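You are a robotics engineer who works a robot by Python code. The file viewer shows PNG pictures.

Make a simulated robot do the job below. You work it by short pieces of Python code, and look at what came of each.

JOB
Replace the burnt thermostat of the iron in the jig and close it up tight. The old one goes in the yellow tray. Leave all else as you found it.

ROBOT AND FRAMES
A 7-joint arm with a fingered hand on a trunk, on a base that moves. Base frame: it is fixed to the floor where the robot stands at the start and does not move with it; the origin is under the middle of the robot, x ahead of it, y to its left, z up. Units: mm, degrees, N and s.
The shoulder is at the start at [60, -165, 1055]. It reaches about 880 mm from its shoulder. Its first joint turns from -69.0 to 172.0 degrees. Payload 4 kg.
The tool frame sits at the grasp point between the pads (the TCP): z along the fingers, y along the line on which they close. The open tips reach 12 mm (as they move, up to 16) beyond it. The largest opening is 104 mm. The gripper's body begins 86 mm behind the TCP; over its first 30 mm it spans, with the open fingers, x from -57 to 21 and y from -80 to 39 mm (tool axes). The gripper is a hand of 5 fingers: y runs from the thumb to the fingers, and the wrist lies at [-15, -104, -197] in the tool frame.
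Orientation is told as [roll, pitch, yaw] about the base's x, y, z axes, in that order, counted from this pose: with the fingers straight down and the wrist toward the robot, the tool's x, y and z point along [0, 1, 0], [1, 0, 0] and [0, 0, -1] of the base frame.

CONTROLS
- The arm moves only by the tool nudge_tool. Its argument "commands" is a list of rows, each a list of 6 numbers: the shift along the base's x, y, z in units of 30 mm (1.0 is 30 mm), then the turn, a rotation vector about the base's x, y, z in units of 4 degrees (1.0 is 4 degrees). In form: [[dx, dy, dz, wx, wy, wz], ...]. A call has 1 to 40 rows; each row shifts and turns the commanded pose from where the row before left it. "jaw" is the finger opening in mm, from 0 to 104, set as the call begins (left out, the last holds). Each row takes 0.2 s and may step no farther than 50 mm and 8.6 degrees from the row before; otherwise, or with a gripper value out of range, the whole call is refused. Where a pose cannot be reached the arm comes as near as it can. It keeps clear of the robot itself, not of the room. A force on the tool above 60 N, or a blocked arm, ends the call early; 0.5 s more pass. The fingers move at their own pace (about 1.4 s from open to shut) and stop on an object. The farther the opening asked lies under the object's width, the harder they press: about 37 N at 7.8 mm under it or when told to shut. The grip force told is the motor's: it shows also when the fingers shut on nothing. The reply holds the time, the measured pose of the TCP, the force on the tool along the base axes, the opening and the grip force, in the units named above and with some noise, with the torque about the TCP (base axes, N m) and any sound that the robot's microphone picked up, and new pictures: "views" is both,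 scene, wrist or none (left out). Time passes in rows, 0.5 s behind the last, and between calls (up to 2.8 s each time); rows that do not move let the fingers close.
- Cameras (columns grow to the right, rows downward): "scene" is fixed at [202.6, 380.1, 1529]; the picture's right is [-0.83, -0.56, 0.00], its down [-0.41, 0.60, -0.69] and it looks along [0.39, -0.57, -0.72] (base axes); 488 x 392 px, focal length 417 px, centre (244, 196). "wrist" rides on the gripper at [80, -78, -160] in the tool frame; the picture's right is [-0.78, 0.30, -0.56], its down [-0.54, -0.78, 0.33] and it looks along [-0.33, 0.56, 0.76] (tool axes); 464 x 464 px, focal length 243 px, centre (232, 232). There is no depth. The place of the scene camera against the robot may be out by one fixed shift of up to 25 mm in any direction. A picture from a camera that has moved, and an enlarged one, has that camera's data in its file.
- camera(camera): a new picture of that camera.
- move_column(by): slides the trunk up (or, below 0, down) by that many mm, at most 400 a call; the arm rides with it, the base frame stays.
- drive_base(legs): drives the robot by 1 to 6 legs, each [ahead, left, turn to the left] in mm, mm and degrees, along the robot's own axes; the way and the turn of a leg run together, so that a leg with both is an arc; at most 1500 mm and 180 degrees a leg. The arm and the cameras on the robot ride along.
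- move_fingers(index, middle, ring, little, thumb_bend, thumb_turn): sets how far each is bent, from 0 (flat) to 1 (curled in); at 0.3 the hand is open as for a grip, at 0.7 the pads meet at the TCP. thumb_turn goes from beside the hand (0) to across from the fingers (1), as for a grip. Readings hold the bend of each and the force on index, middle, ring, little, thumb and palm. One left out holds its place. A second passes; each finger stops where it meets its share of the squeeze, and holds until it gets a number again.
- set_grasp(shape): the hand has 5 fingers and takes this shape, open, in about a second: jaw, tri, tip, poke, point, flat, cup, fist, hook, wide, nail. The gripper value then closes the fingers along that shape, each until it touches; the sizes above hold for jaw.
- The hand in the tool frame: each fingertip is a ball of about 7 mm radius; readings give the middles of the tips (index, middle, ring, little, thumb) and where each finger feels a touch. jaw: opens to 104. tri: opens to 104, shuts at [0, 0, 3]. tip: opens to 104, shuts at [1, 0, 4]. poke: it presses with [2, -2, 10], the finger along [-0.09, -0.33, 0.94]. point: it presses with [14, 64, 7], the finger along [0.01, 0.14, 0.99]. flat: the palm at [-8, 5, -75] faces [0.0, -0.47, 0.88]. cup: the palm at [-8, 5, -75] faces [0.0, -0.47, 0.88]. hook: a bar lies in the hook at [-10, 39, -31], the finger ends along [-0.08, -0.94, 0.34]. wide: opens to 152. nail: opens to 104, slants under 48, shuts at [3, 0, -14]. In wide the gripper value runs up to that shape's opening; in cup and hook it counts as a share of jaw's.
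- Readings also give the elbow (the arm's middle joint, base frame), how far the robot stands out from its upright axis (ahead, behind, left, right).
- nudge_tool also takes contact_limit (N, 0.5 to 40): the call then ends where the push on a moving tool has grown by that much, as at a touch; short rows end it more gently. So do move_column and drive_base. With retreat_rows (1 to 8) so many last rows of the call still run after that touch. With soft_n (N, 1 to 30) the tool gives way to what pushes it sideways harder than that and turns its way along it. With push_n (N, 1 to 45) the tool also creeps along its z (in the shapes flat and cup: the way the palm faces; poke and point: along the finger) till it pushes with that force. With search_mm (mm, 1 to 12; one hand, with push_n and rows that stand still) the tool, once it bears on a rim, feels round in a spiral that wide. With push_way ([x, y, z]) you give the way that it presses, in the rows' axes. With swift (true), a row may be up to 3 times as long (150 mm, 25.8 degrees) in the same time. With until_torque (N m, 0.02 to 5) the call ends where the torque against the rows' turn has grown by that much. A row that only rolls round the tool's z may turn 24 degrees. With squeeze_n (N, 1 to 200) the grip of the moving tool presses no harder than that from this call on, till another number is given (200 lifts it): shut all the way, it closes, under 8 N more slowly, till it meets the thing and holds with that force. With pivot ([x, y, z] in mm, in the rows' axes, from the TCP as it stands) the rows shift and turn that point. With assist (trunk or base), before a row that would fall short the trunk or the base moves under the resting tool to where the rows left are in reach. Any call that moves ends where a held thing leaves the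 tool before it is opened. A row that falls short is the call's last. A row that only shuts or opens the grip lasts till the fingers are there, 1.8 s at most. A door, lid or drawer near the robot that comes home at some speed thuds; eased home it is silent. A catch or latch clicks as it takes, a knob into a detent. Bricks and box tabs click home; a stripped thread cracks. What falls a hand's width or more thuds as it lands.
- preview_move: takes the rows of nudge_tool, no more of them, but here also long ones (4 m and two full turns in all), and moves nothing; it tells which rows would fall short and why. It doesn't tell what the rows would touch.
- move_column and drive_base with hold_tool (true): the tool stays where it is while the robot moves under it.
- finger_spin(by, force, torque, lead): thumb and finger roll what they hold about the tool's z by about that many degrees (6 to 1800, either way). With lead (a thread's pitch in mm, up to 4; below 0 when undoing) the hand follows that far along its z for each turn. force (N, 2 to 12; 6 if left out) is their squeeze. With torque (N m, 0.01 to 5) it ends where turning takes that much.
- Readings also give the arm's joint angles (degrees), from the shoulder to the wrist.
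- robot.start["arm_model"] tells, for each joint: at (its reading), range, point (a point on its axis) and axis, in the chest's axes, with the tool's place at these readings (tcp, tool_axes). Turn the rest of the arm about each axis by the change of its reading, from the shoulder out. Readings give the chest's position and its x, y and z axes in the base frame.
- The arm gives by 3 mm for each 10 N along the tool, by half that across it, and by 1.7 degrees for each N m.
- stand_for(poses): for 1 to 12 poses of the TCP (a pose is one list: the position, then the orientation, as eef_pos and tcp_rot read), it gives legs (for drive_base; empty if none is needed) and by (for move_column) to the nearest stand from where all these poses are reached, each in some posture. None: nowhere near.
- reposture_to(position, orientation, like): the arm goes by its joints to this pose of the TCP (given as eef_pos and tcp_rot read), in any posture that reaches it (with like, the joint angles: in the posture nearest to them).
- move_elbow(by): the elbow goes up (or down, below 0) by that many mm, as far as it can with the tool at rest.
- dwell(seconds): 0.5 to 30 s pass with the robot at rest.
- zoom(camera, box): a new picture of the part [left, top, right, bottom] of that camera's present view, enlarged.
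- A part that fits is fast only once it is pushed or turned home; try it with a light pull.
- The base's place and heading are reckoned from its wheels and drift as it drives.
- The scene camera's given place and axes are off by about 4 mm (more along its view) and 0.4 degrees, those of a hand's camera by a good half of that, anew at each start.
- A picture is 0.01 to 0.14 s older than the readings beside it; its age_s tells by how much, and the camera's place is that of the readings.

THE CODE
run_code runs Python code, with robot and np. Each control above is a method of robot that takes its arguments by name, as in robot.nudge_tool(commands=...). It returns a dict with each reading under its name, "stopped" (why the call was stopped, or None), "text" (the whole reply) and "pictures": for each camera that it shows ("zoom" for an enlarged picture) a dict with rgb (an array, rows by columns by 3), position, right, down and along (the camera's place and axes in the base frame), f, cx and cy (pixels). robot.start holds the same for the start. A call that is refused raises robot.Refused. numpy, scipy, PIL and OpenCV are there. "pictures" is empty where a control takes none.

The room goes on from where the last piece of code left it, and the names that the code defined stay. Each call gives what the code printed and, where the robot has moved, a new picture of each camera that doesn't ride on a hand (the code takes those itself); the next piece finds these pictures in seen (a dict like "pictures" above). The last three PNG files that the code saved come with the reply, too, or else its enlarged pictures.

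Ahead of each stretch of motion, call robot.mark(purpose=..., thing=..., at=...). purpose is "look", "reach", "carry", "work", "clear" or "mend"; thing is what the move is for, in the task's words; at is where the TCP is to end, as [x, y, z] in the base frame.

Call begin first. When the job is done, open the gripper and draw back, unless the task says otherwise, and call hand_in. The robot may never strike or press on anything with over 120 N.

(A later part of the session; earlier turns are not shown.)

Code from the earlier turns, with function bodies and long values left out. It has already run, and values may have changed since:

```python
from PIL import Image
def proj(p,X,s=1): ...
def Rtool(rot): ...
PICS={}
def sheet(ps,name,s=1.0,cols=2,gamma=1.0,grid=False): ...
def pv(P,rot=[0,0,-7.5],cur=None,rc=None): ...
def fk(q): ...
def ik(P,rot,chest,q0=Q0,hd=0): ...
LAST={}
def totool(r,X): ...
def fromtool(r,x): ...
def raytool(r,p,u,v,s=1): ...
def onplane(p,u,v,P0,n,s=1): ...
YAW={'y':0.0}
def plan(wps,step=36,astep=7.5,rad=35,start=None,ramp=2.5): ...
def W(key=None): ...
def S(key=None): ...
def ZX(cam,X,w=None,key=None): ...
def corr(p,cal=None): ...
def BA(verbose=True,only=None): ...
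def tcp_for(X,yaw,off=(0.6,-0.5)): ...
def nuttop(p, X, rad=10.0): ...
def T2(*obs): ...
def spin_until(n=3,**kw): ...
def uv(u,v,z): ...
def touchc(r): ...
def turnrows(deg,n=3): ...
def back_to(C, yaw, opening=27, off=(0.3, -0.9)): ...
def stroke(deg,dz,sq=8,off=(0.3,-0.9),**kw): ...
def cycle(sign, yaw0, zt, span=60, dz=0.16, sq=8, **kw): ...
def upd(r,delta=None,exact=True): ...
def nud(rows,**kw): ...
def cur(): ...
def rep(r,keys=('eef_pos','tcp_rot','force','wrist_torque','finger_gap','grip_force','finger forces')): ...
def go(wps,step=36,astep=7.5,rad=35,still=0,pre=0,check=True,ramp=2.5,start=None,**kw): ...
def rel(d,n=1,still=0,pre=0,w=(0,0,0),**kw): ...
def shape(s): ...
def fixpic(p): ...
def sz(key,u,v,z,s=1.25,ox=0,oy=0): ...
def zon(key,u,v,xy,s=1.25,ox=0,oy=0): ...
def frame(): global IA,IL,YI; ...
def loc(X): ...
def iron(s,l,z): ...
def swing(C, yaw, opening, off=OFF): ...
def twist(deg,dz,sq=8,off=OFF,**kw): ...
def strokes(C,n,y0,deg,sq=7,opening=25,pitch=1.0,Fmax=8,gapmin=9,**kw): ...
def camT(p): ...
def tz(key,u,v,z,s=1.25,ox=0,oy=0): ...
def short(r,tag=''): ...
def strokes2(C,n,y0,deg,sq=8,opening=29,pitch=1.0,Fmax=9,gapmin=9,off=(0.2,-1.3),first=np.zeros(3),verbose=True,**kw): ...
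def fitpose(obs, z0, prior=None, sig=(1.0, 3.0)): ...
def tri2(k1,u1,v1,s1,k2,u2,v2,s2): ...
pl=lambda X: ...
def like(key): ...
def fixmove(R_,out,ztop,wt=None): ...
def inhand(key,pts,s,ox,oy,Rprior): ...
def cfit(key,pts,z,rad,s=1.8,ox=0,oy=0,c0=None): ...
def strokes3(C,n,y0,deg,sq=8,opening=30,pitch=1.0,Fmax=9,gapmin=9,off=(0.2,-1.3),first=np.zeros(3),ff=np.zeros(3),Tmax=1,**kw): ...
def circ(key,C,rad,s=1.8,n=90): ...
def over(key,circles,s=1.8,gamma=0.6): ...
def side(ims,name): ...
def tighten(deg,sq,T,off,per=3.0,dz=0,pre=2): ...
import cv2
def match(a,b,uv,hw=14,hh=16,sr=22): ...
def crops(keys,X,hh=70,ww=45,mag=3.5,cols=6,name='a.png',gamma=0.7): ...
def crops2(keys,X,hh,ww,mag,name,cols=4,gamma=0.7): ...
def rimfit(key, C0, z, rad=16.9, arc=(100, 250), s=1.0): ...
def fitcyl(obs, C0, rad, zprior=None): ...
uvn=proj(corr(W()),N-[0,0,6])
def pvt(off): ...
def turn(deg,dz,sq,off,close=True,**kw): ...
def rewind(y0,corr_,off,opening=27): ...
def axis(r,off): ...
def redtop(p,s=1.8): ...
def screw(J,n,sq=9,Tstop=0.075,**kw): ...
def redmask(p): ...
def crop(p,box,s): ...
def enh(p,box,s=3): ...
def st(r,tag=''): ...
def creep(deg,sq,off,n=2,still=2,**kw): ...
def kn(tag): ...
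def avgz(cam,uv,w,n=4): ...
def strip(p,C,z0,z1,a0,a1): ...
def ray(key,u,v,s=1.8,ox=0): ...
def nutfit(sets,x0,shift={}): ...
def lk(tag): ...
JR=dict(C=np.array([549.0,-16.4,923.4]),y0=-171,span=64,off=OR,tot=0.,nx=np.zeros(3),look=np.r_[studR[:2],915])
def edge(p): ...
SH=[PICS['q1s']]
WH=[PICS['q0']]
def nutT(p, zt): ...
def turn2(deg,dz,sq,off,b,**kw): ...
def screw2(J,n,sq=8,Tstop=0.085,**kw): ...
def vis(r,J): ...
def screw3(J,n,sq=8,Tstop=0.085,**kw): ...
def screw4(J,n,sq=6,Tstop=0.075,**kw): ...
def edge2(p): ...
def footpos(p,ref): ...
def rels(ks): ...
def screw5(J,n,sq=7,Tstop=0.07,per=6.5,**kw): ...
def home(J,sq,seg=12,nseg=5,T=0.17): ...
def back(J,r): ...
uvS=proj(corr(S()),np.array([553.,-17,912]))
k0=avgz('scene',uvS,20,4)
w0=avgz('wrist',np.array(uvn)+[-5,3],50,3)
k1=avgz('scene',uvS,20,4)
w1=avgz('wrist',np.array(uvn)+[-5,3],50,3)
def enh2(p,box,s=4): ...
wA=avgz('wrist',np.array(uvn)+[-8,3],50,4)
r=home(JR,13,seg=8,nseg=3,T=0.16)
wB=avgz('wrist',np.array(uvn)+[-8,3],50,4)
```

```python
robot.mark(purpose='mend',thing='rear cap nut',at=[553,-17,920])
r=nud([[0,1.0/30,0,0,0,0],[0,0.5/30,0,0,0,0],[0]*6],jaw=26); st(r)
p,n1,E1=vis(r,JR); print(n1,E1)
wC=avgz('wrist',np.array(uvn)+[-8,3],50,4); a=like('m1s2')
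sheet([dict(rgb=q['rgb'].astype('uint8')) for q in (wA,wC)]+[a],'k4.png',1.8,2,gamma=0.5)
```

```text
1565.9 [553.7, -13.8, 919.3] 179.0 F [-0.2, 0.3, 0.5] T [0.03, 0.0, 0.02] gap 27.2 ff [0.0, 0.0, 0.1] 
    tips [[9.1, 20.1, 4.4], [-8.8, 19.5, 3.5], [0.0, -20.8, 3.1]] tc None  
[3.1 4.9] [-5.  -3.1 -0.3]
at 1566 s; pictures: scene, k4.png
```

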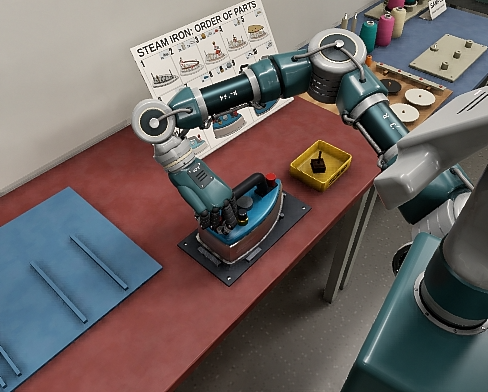

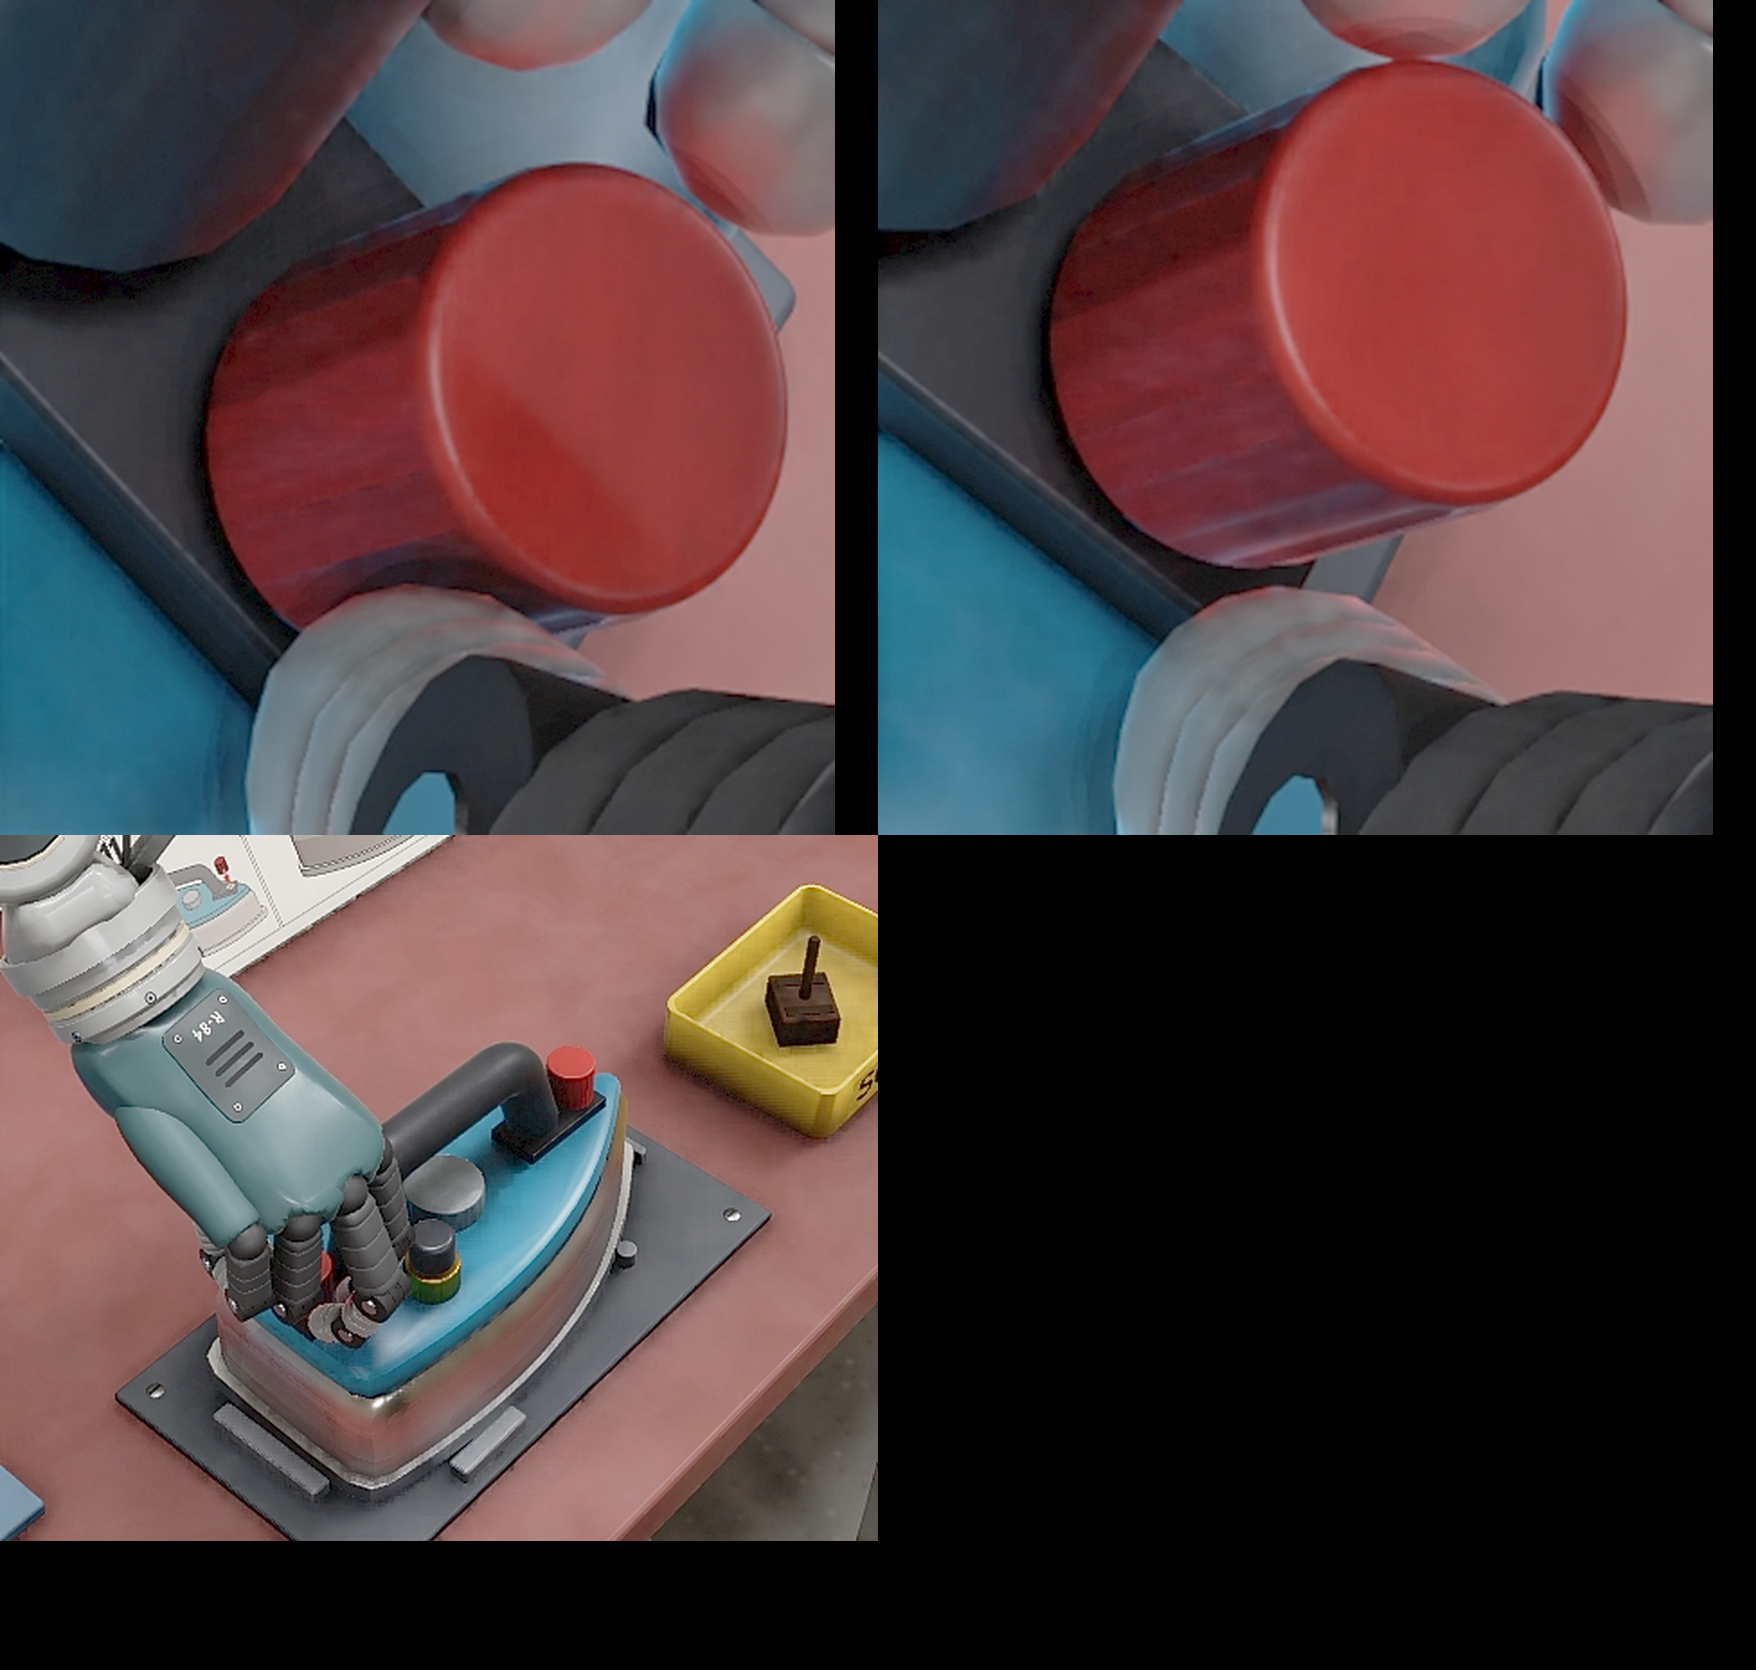

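```python
robot.mark(purpose='work',thing='rear cap nut',at=[549,-17,919])
d=np.r_[E1[:2]*0.95,0]
r=nud([np.r_[d/30/2,0,0,-3/4/2]]*2,pivot=pvt(JR['off'])); YAW['y']-=3; cur()
p,n1,E1=vis(r,JR); print(n1,E1)
if np.linalg.norm(E1[:2])>1.3:
    r=nud([np.r_[E1[:2]*0.9/30,0,0,0,0]]); p,n1,E1=vis(r,JR); print(n1,E1)
wA=avgz('wrist',np.array(uvn)+[-8,3],50,3)
r=nud([[0]*6]*2,jaw=0,squeeze_n=7); st(r,'shut')
out=[wA]
if r['finger_gap']>8:
    hi=0
    for s in range(6):
        r=creep(-5,13,JR['off'],n=2,still=1,**(dict(jaw=0,squeeze_n=13) if s==0 else {})); st(r)
        hi+=r['wrist_torque'][2]>=0.16
        if r['finger_gap']<6 or np.linalg.norm(r['force'])>7 or r['stopped'] or r.get('heard') or hi>=2 or r['wrist_torque'][2]>0.23: break
out.append(avgz('wrist',np.array(uvn)+[-8,3],50,3))
r=nud([[0]*6]*2,jaw=27); st(r,'open')
out.append(avgz('wrist',np.array(uvn)+[-8,3],50,3)); KO=out
sheet([dict(rgb=q['rgb'].astype('uint8')) for q in out],'k5.png',1.5,3,gamma=0.5)
```

```text
[ 0.2 -2.7] [ 2.7 -0.3  0.1]
[-1.   0.4] [-0.3  1.1  0.1]
shut 1569.4 [550.7, -18.2, 918.7] 176.0 F [-0.5, -0.2, -0.9] T [-0.01, 0.01, -0.01] gap 12.9 ff [3.1, 1.7, 4.0] 
    tips [[8.7, 9.9, 4.2], [-8.2, 10.0, 2.9], [0.0, -17.6, 2.8]] tc [[6.3, 6.2, 4.1], [-5.1, 6.3, 2.6], [0.3, -12.4, 2.5]]  
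 1570.5 [550.6, -18.5, 919.0] 171.1 F [-1.1, -1.4, 0.1] T [-0.02, 0.02, 0.03] gap 11.4 ff [6.5, 3.1, 8.3] 
    tips [[8.8, 8.9, 4.5], [-8.8, 9.9, 4.0], [-0.6, -17.3, 3.2]] tc [[4.5, 6.0, 4.1], [-6.1, 6.4, 3.6], [-1.2, -12.3, 2.2]]  
 1571.6 [550.8, -18.4, 918.9] 165.8 F [-0.2, -1.4, 0.3] T [0.0, 0.03, 0.03] gap 11.3 ff [7.0, 3.4, 10.7] 
    tips [[9.6, 7.9, 3.5], [-9.2, 8.9, 3.5], [-2.6, -16.6, 2.0]] tc [[6.0, 4.6, 4.2], [-5.7, 4.7, 2.7], [-1.8, -12.1, 1.6]]  
 1572.4 [550.8, -18.2, 919.0] 161.1 F [-0.2, -2.0, 0.3] T [-0.02, 0.06, 0.14] gap 10.5 ff [10.3, 4.7, 11.8] 
    tips [[9.6, 7.9, 3.5], [-9.1, 10.2, 4.2], [-2.6, -16.6, 2.0]] tc [[5.8, 5.6, 4.1], [-6.2, 4.9, 3.4], [-1.3, -12.3, 2.5]]  
 1573.1 [550.5, -17.4, 918.7] 156.3 F [0.9, -2.1, 0.2] T [0.0, 0.03, 0.14] gap 10.9 ff [11.8, 4.6, 13.2] 
    tips [[9.0, 7.9, 4.1], [-9.1, 10.2, 4.2], [-3.2, -16.6, 2.1]] tc [[6.6, 4.9, 4.0], [-7.7, 4.3, 4.3], [-0.9, -12.4, 1.9]]  
 1574.0 [549.9, -18.4, 918.2] 151.4 F [-0.3, -1.7, -0.3] T [-0.02, 0.03, 0.17] gap 11.6 ff [11.4, 3.6, 14.3] 
    tips [[9.5, 8.3, 3.3], [-8.4, 10.0, 4.0], [-3.2, -16.6, 2.1]] tc [[7.2, 4.8, 3.2], [-6.2, 4.8, 4.4], [-0.7, -13.4, 1.6]]  
 1574.7 [549.8, -17.5, 919.3] 146.3 F [-0.4, 0.9, 0.2] T [-0.02, 0.05, 0.21] gap 11.7 ff [9.8, 4.1, 14.7] 
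    tips [[9.5, 8.3, 3.3], [-8.4, 9.6, 3.1], [-2.7, -17.8, 2.4]] tc [[8.3, 3.4, 4.0], [-7.4, 5.2, 2.8], [-1.5, -13.6, 2.0]]  
open 1576.4 [551.1, -17.2, 918.6] 145.8 F [0.2, -0.1, -0.7] T [0.02, -0.02, -0.03] gap 25.2 ff [0.0, 0.0, 0.0] 
    tips [[8.9, 20.5, 4.1], [-8.9, 20.0, 4.1], [0.1, -22.5, 2.7]] tc None
at 1576 s; pictures: scene
```

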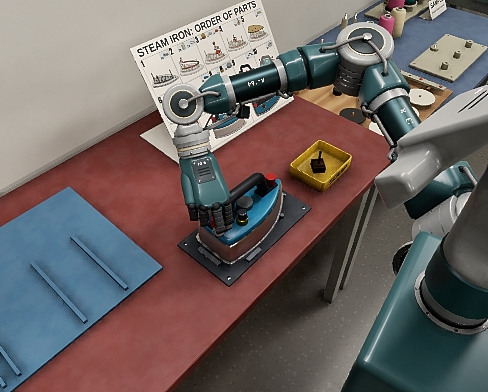

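```python
robot.mark(purpose='clear',thing='iron',at=[545,-10,1090])
c=cur()
r=go([np.r_[c[:2]+[0,2],985,0,0,c[5]],np.r_[545,-10,1090,0,0,c[5]+12]],step=34,jaw=42,rad=25)
a=like('s0b'); PICS['fin']=a; b=like('m1s2'); s=S()
sheet([PICS['s0b'],a],'f1.png',1.8,2,gamma=0.7)
s0=robot.start['pictures']['scene']
sheet([s0,s],'f2.png',1.8,2,gamma=0.9)
sheet([b,W()],'f3.png',1.8,2,gamma=0.7)
```

```text
t 1578.4 est [ 545.2  -10.  1090.4] eef_pos=[545.5, -9.9, 1091.0] tcp_rot=[-0.3, 0.2, 157.6] force=[-1.2, -0.8, 0.3] wrist_torque=[-0.02, -0.02, 0.03] finger_gap=39.7 grip_force=0.1 finger forces=[0.0, 0.0, 0.0, 0.0, 0.1, 0.1]
at 1578 s; pictures: scene, f1.png, f2.png, f3.png
```

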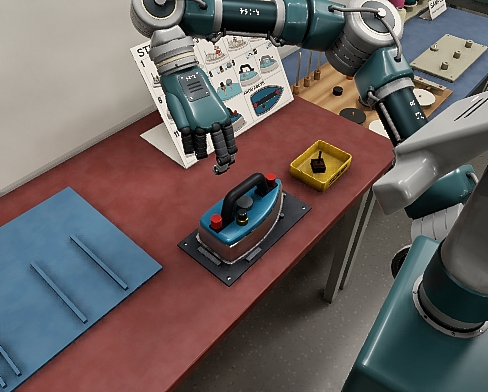

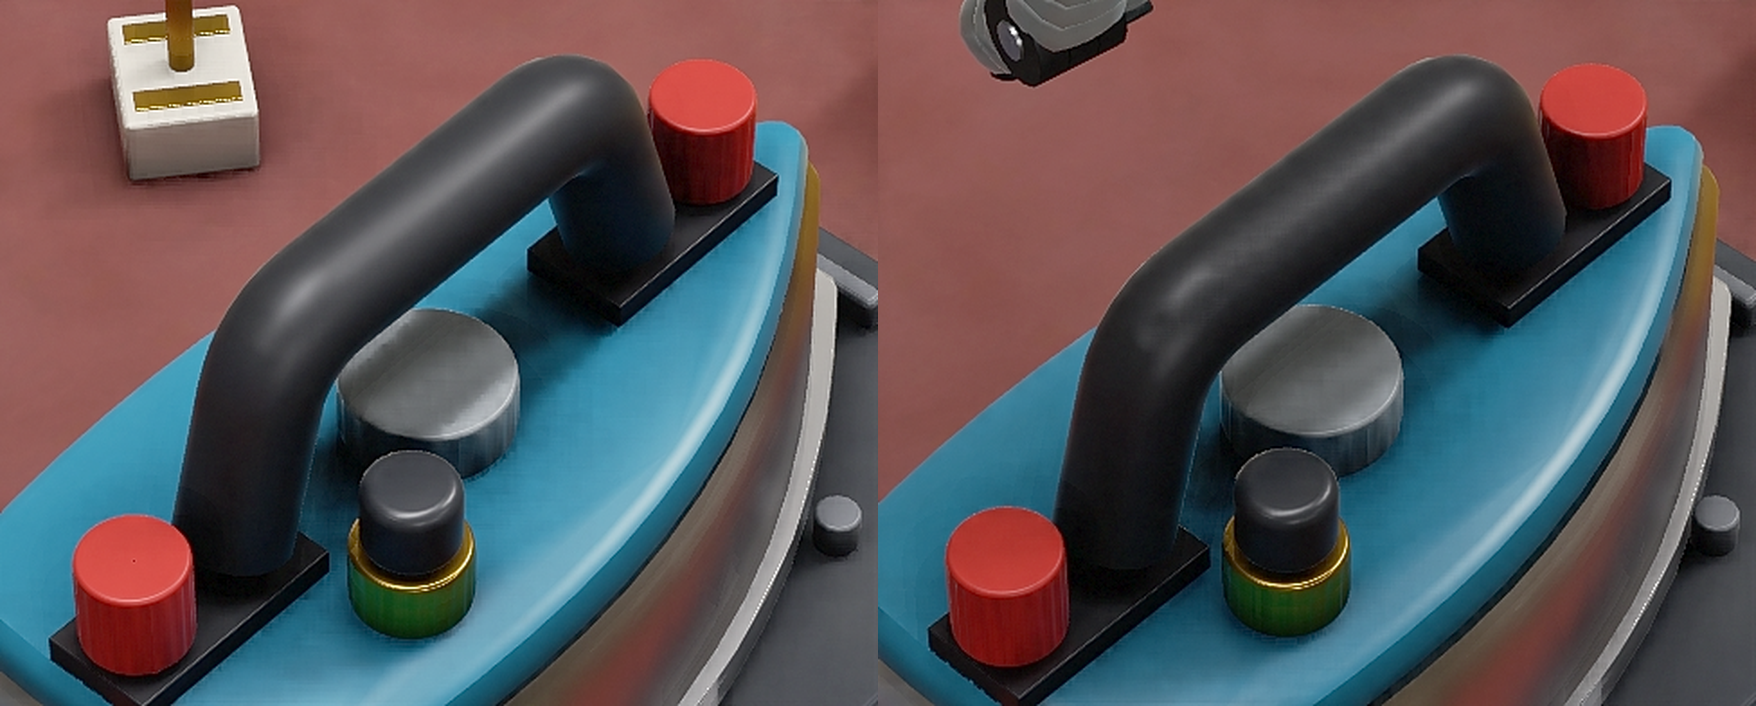

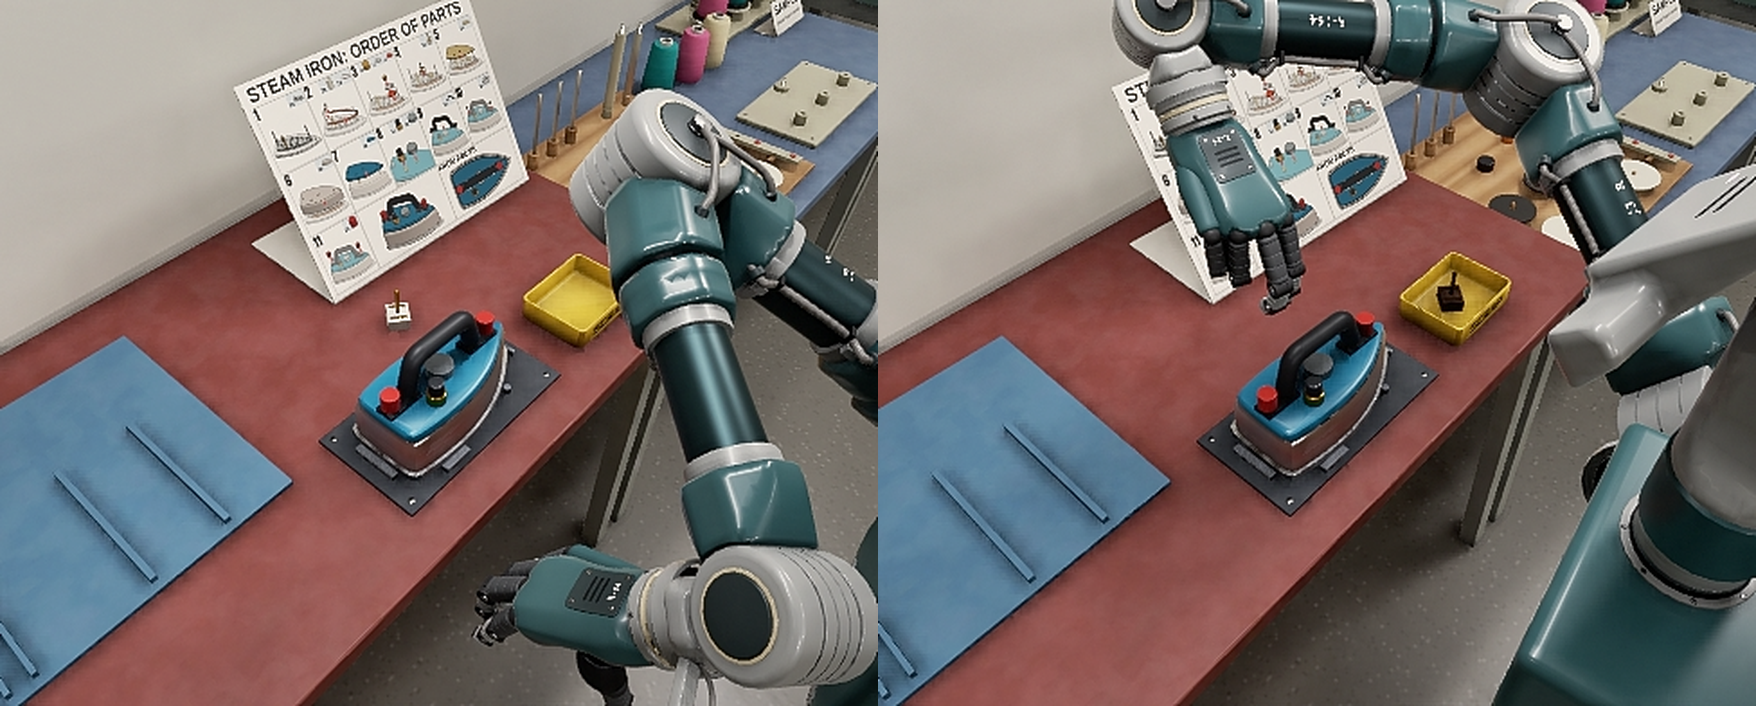

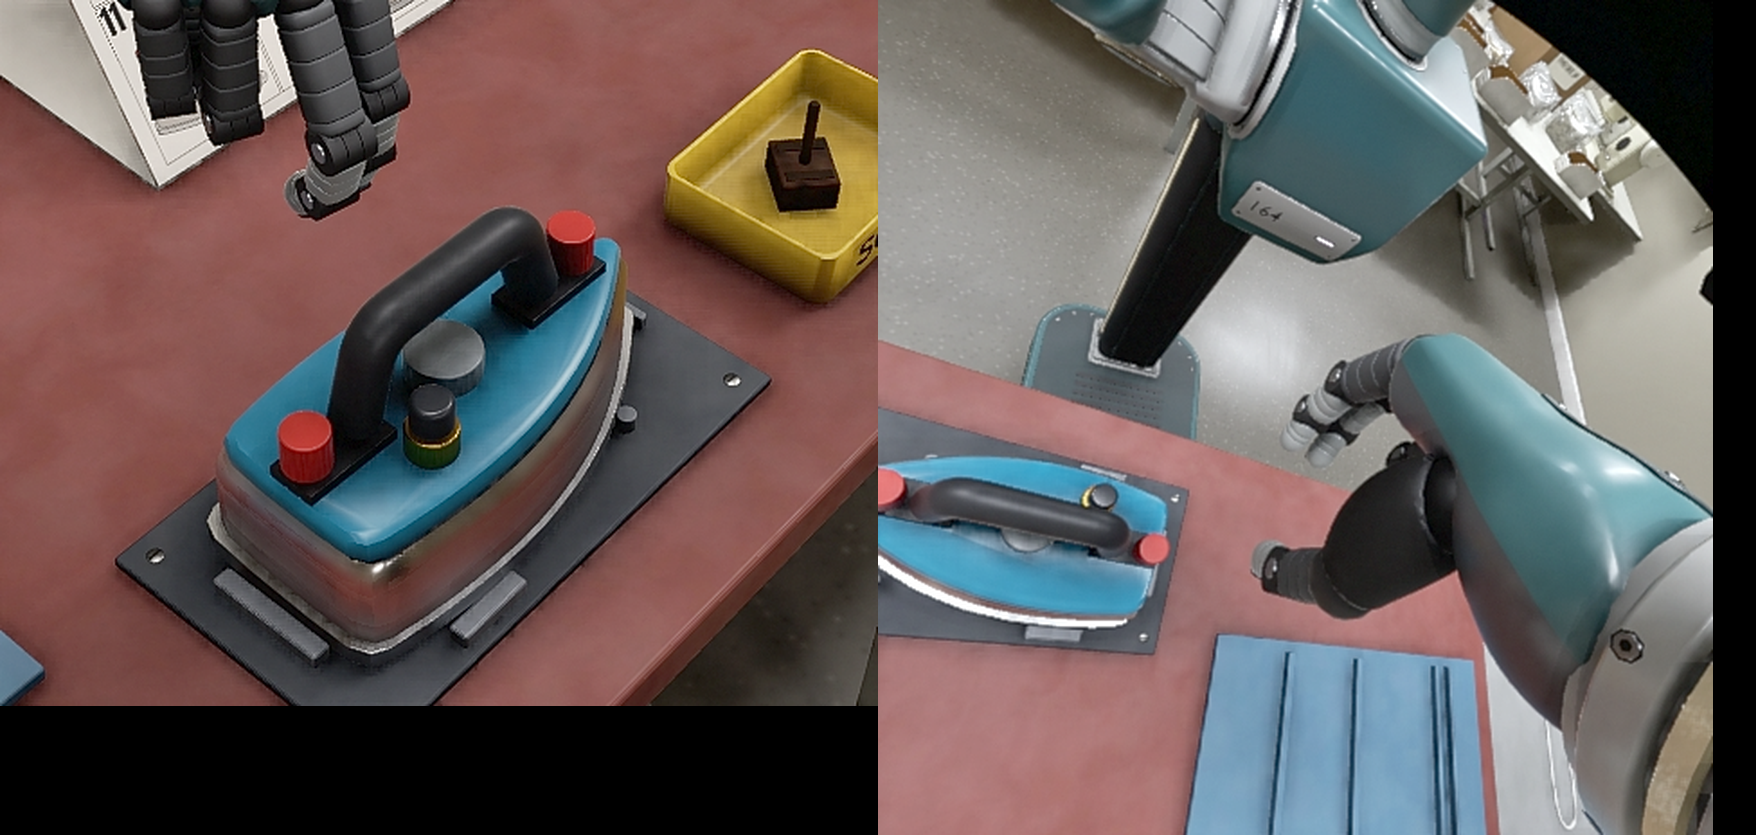

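Request:
hand_in()

```text
Handed in.
```

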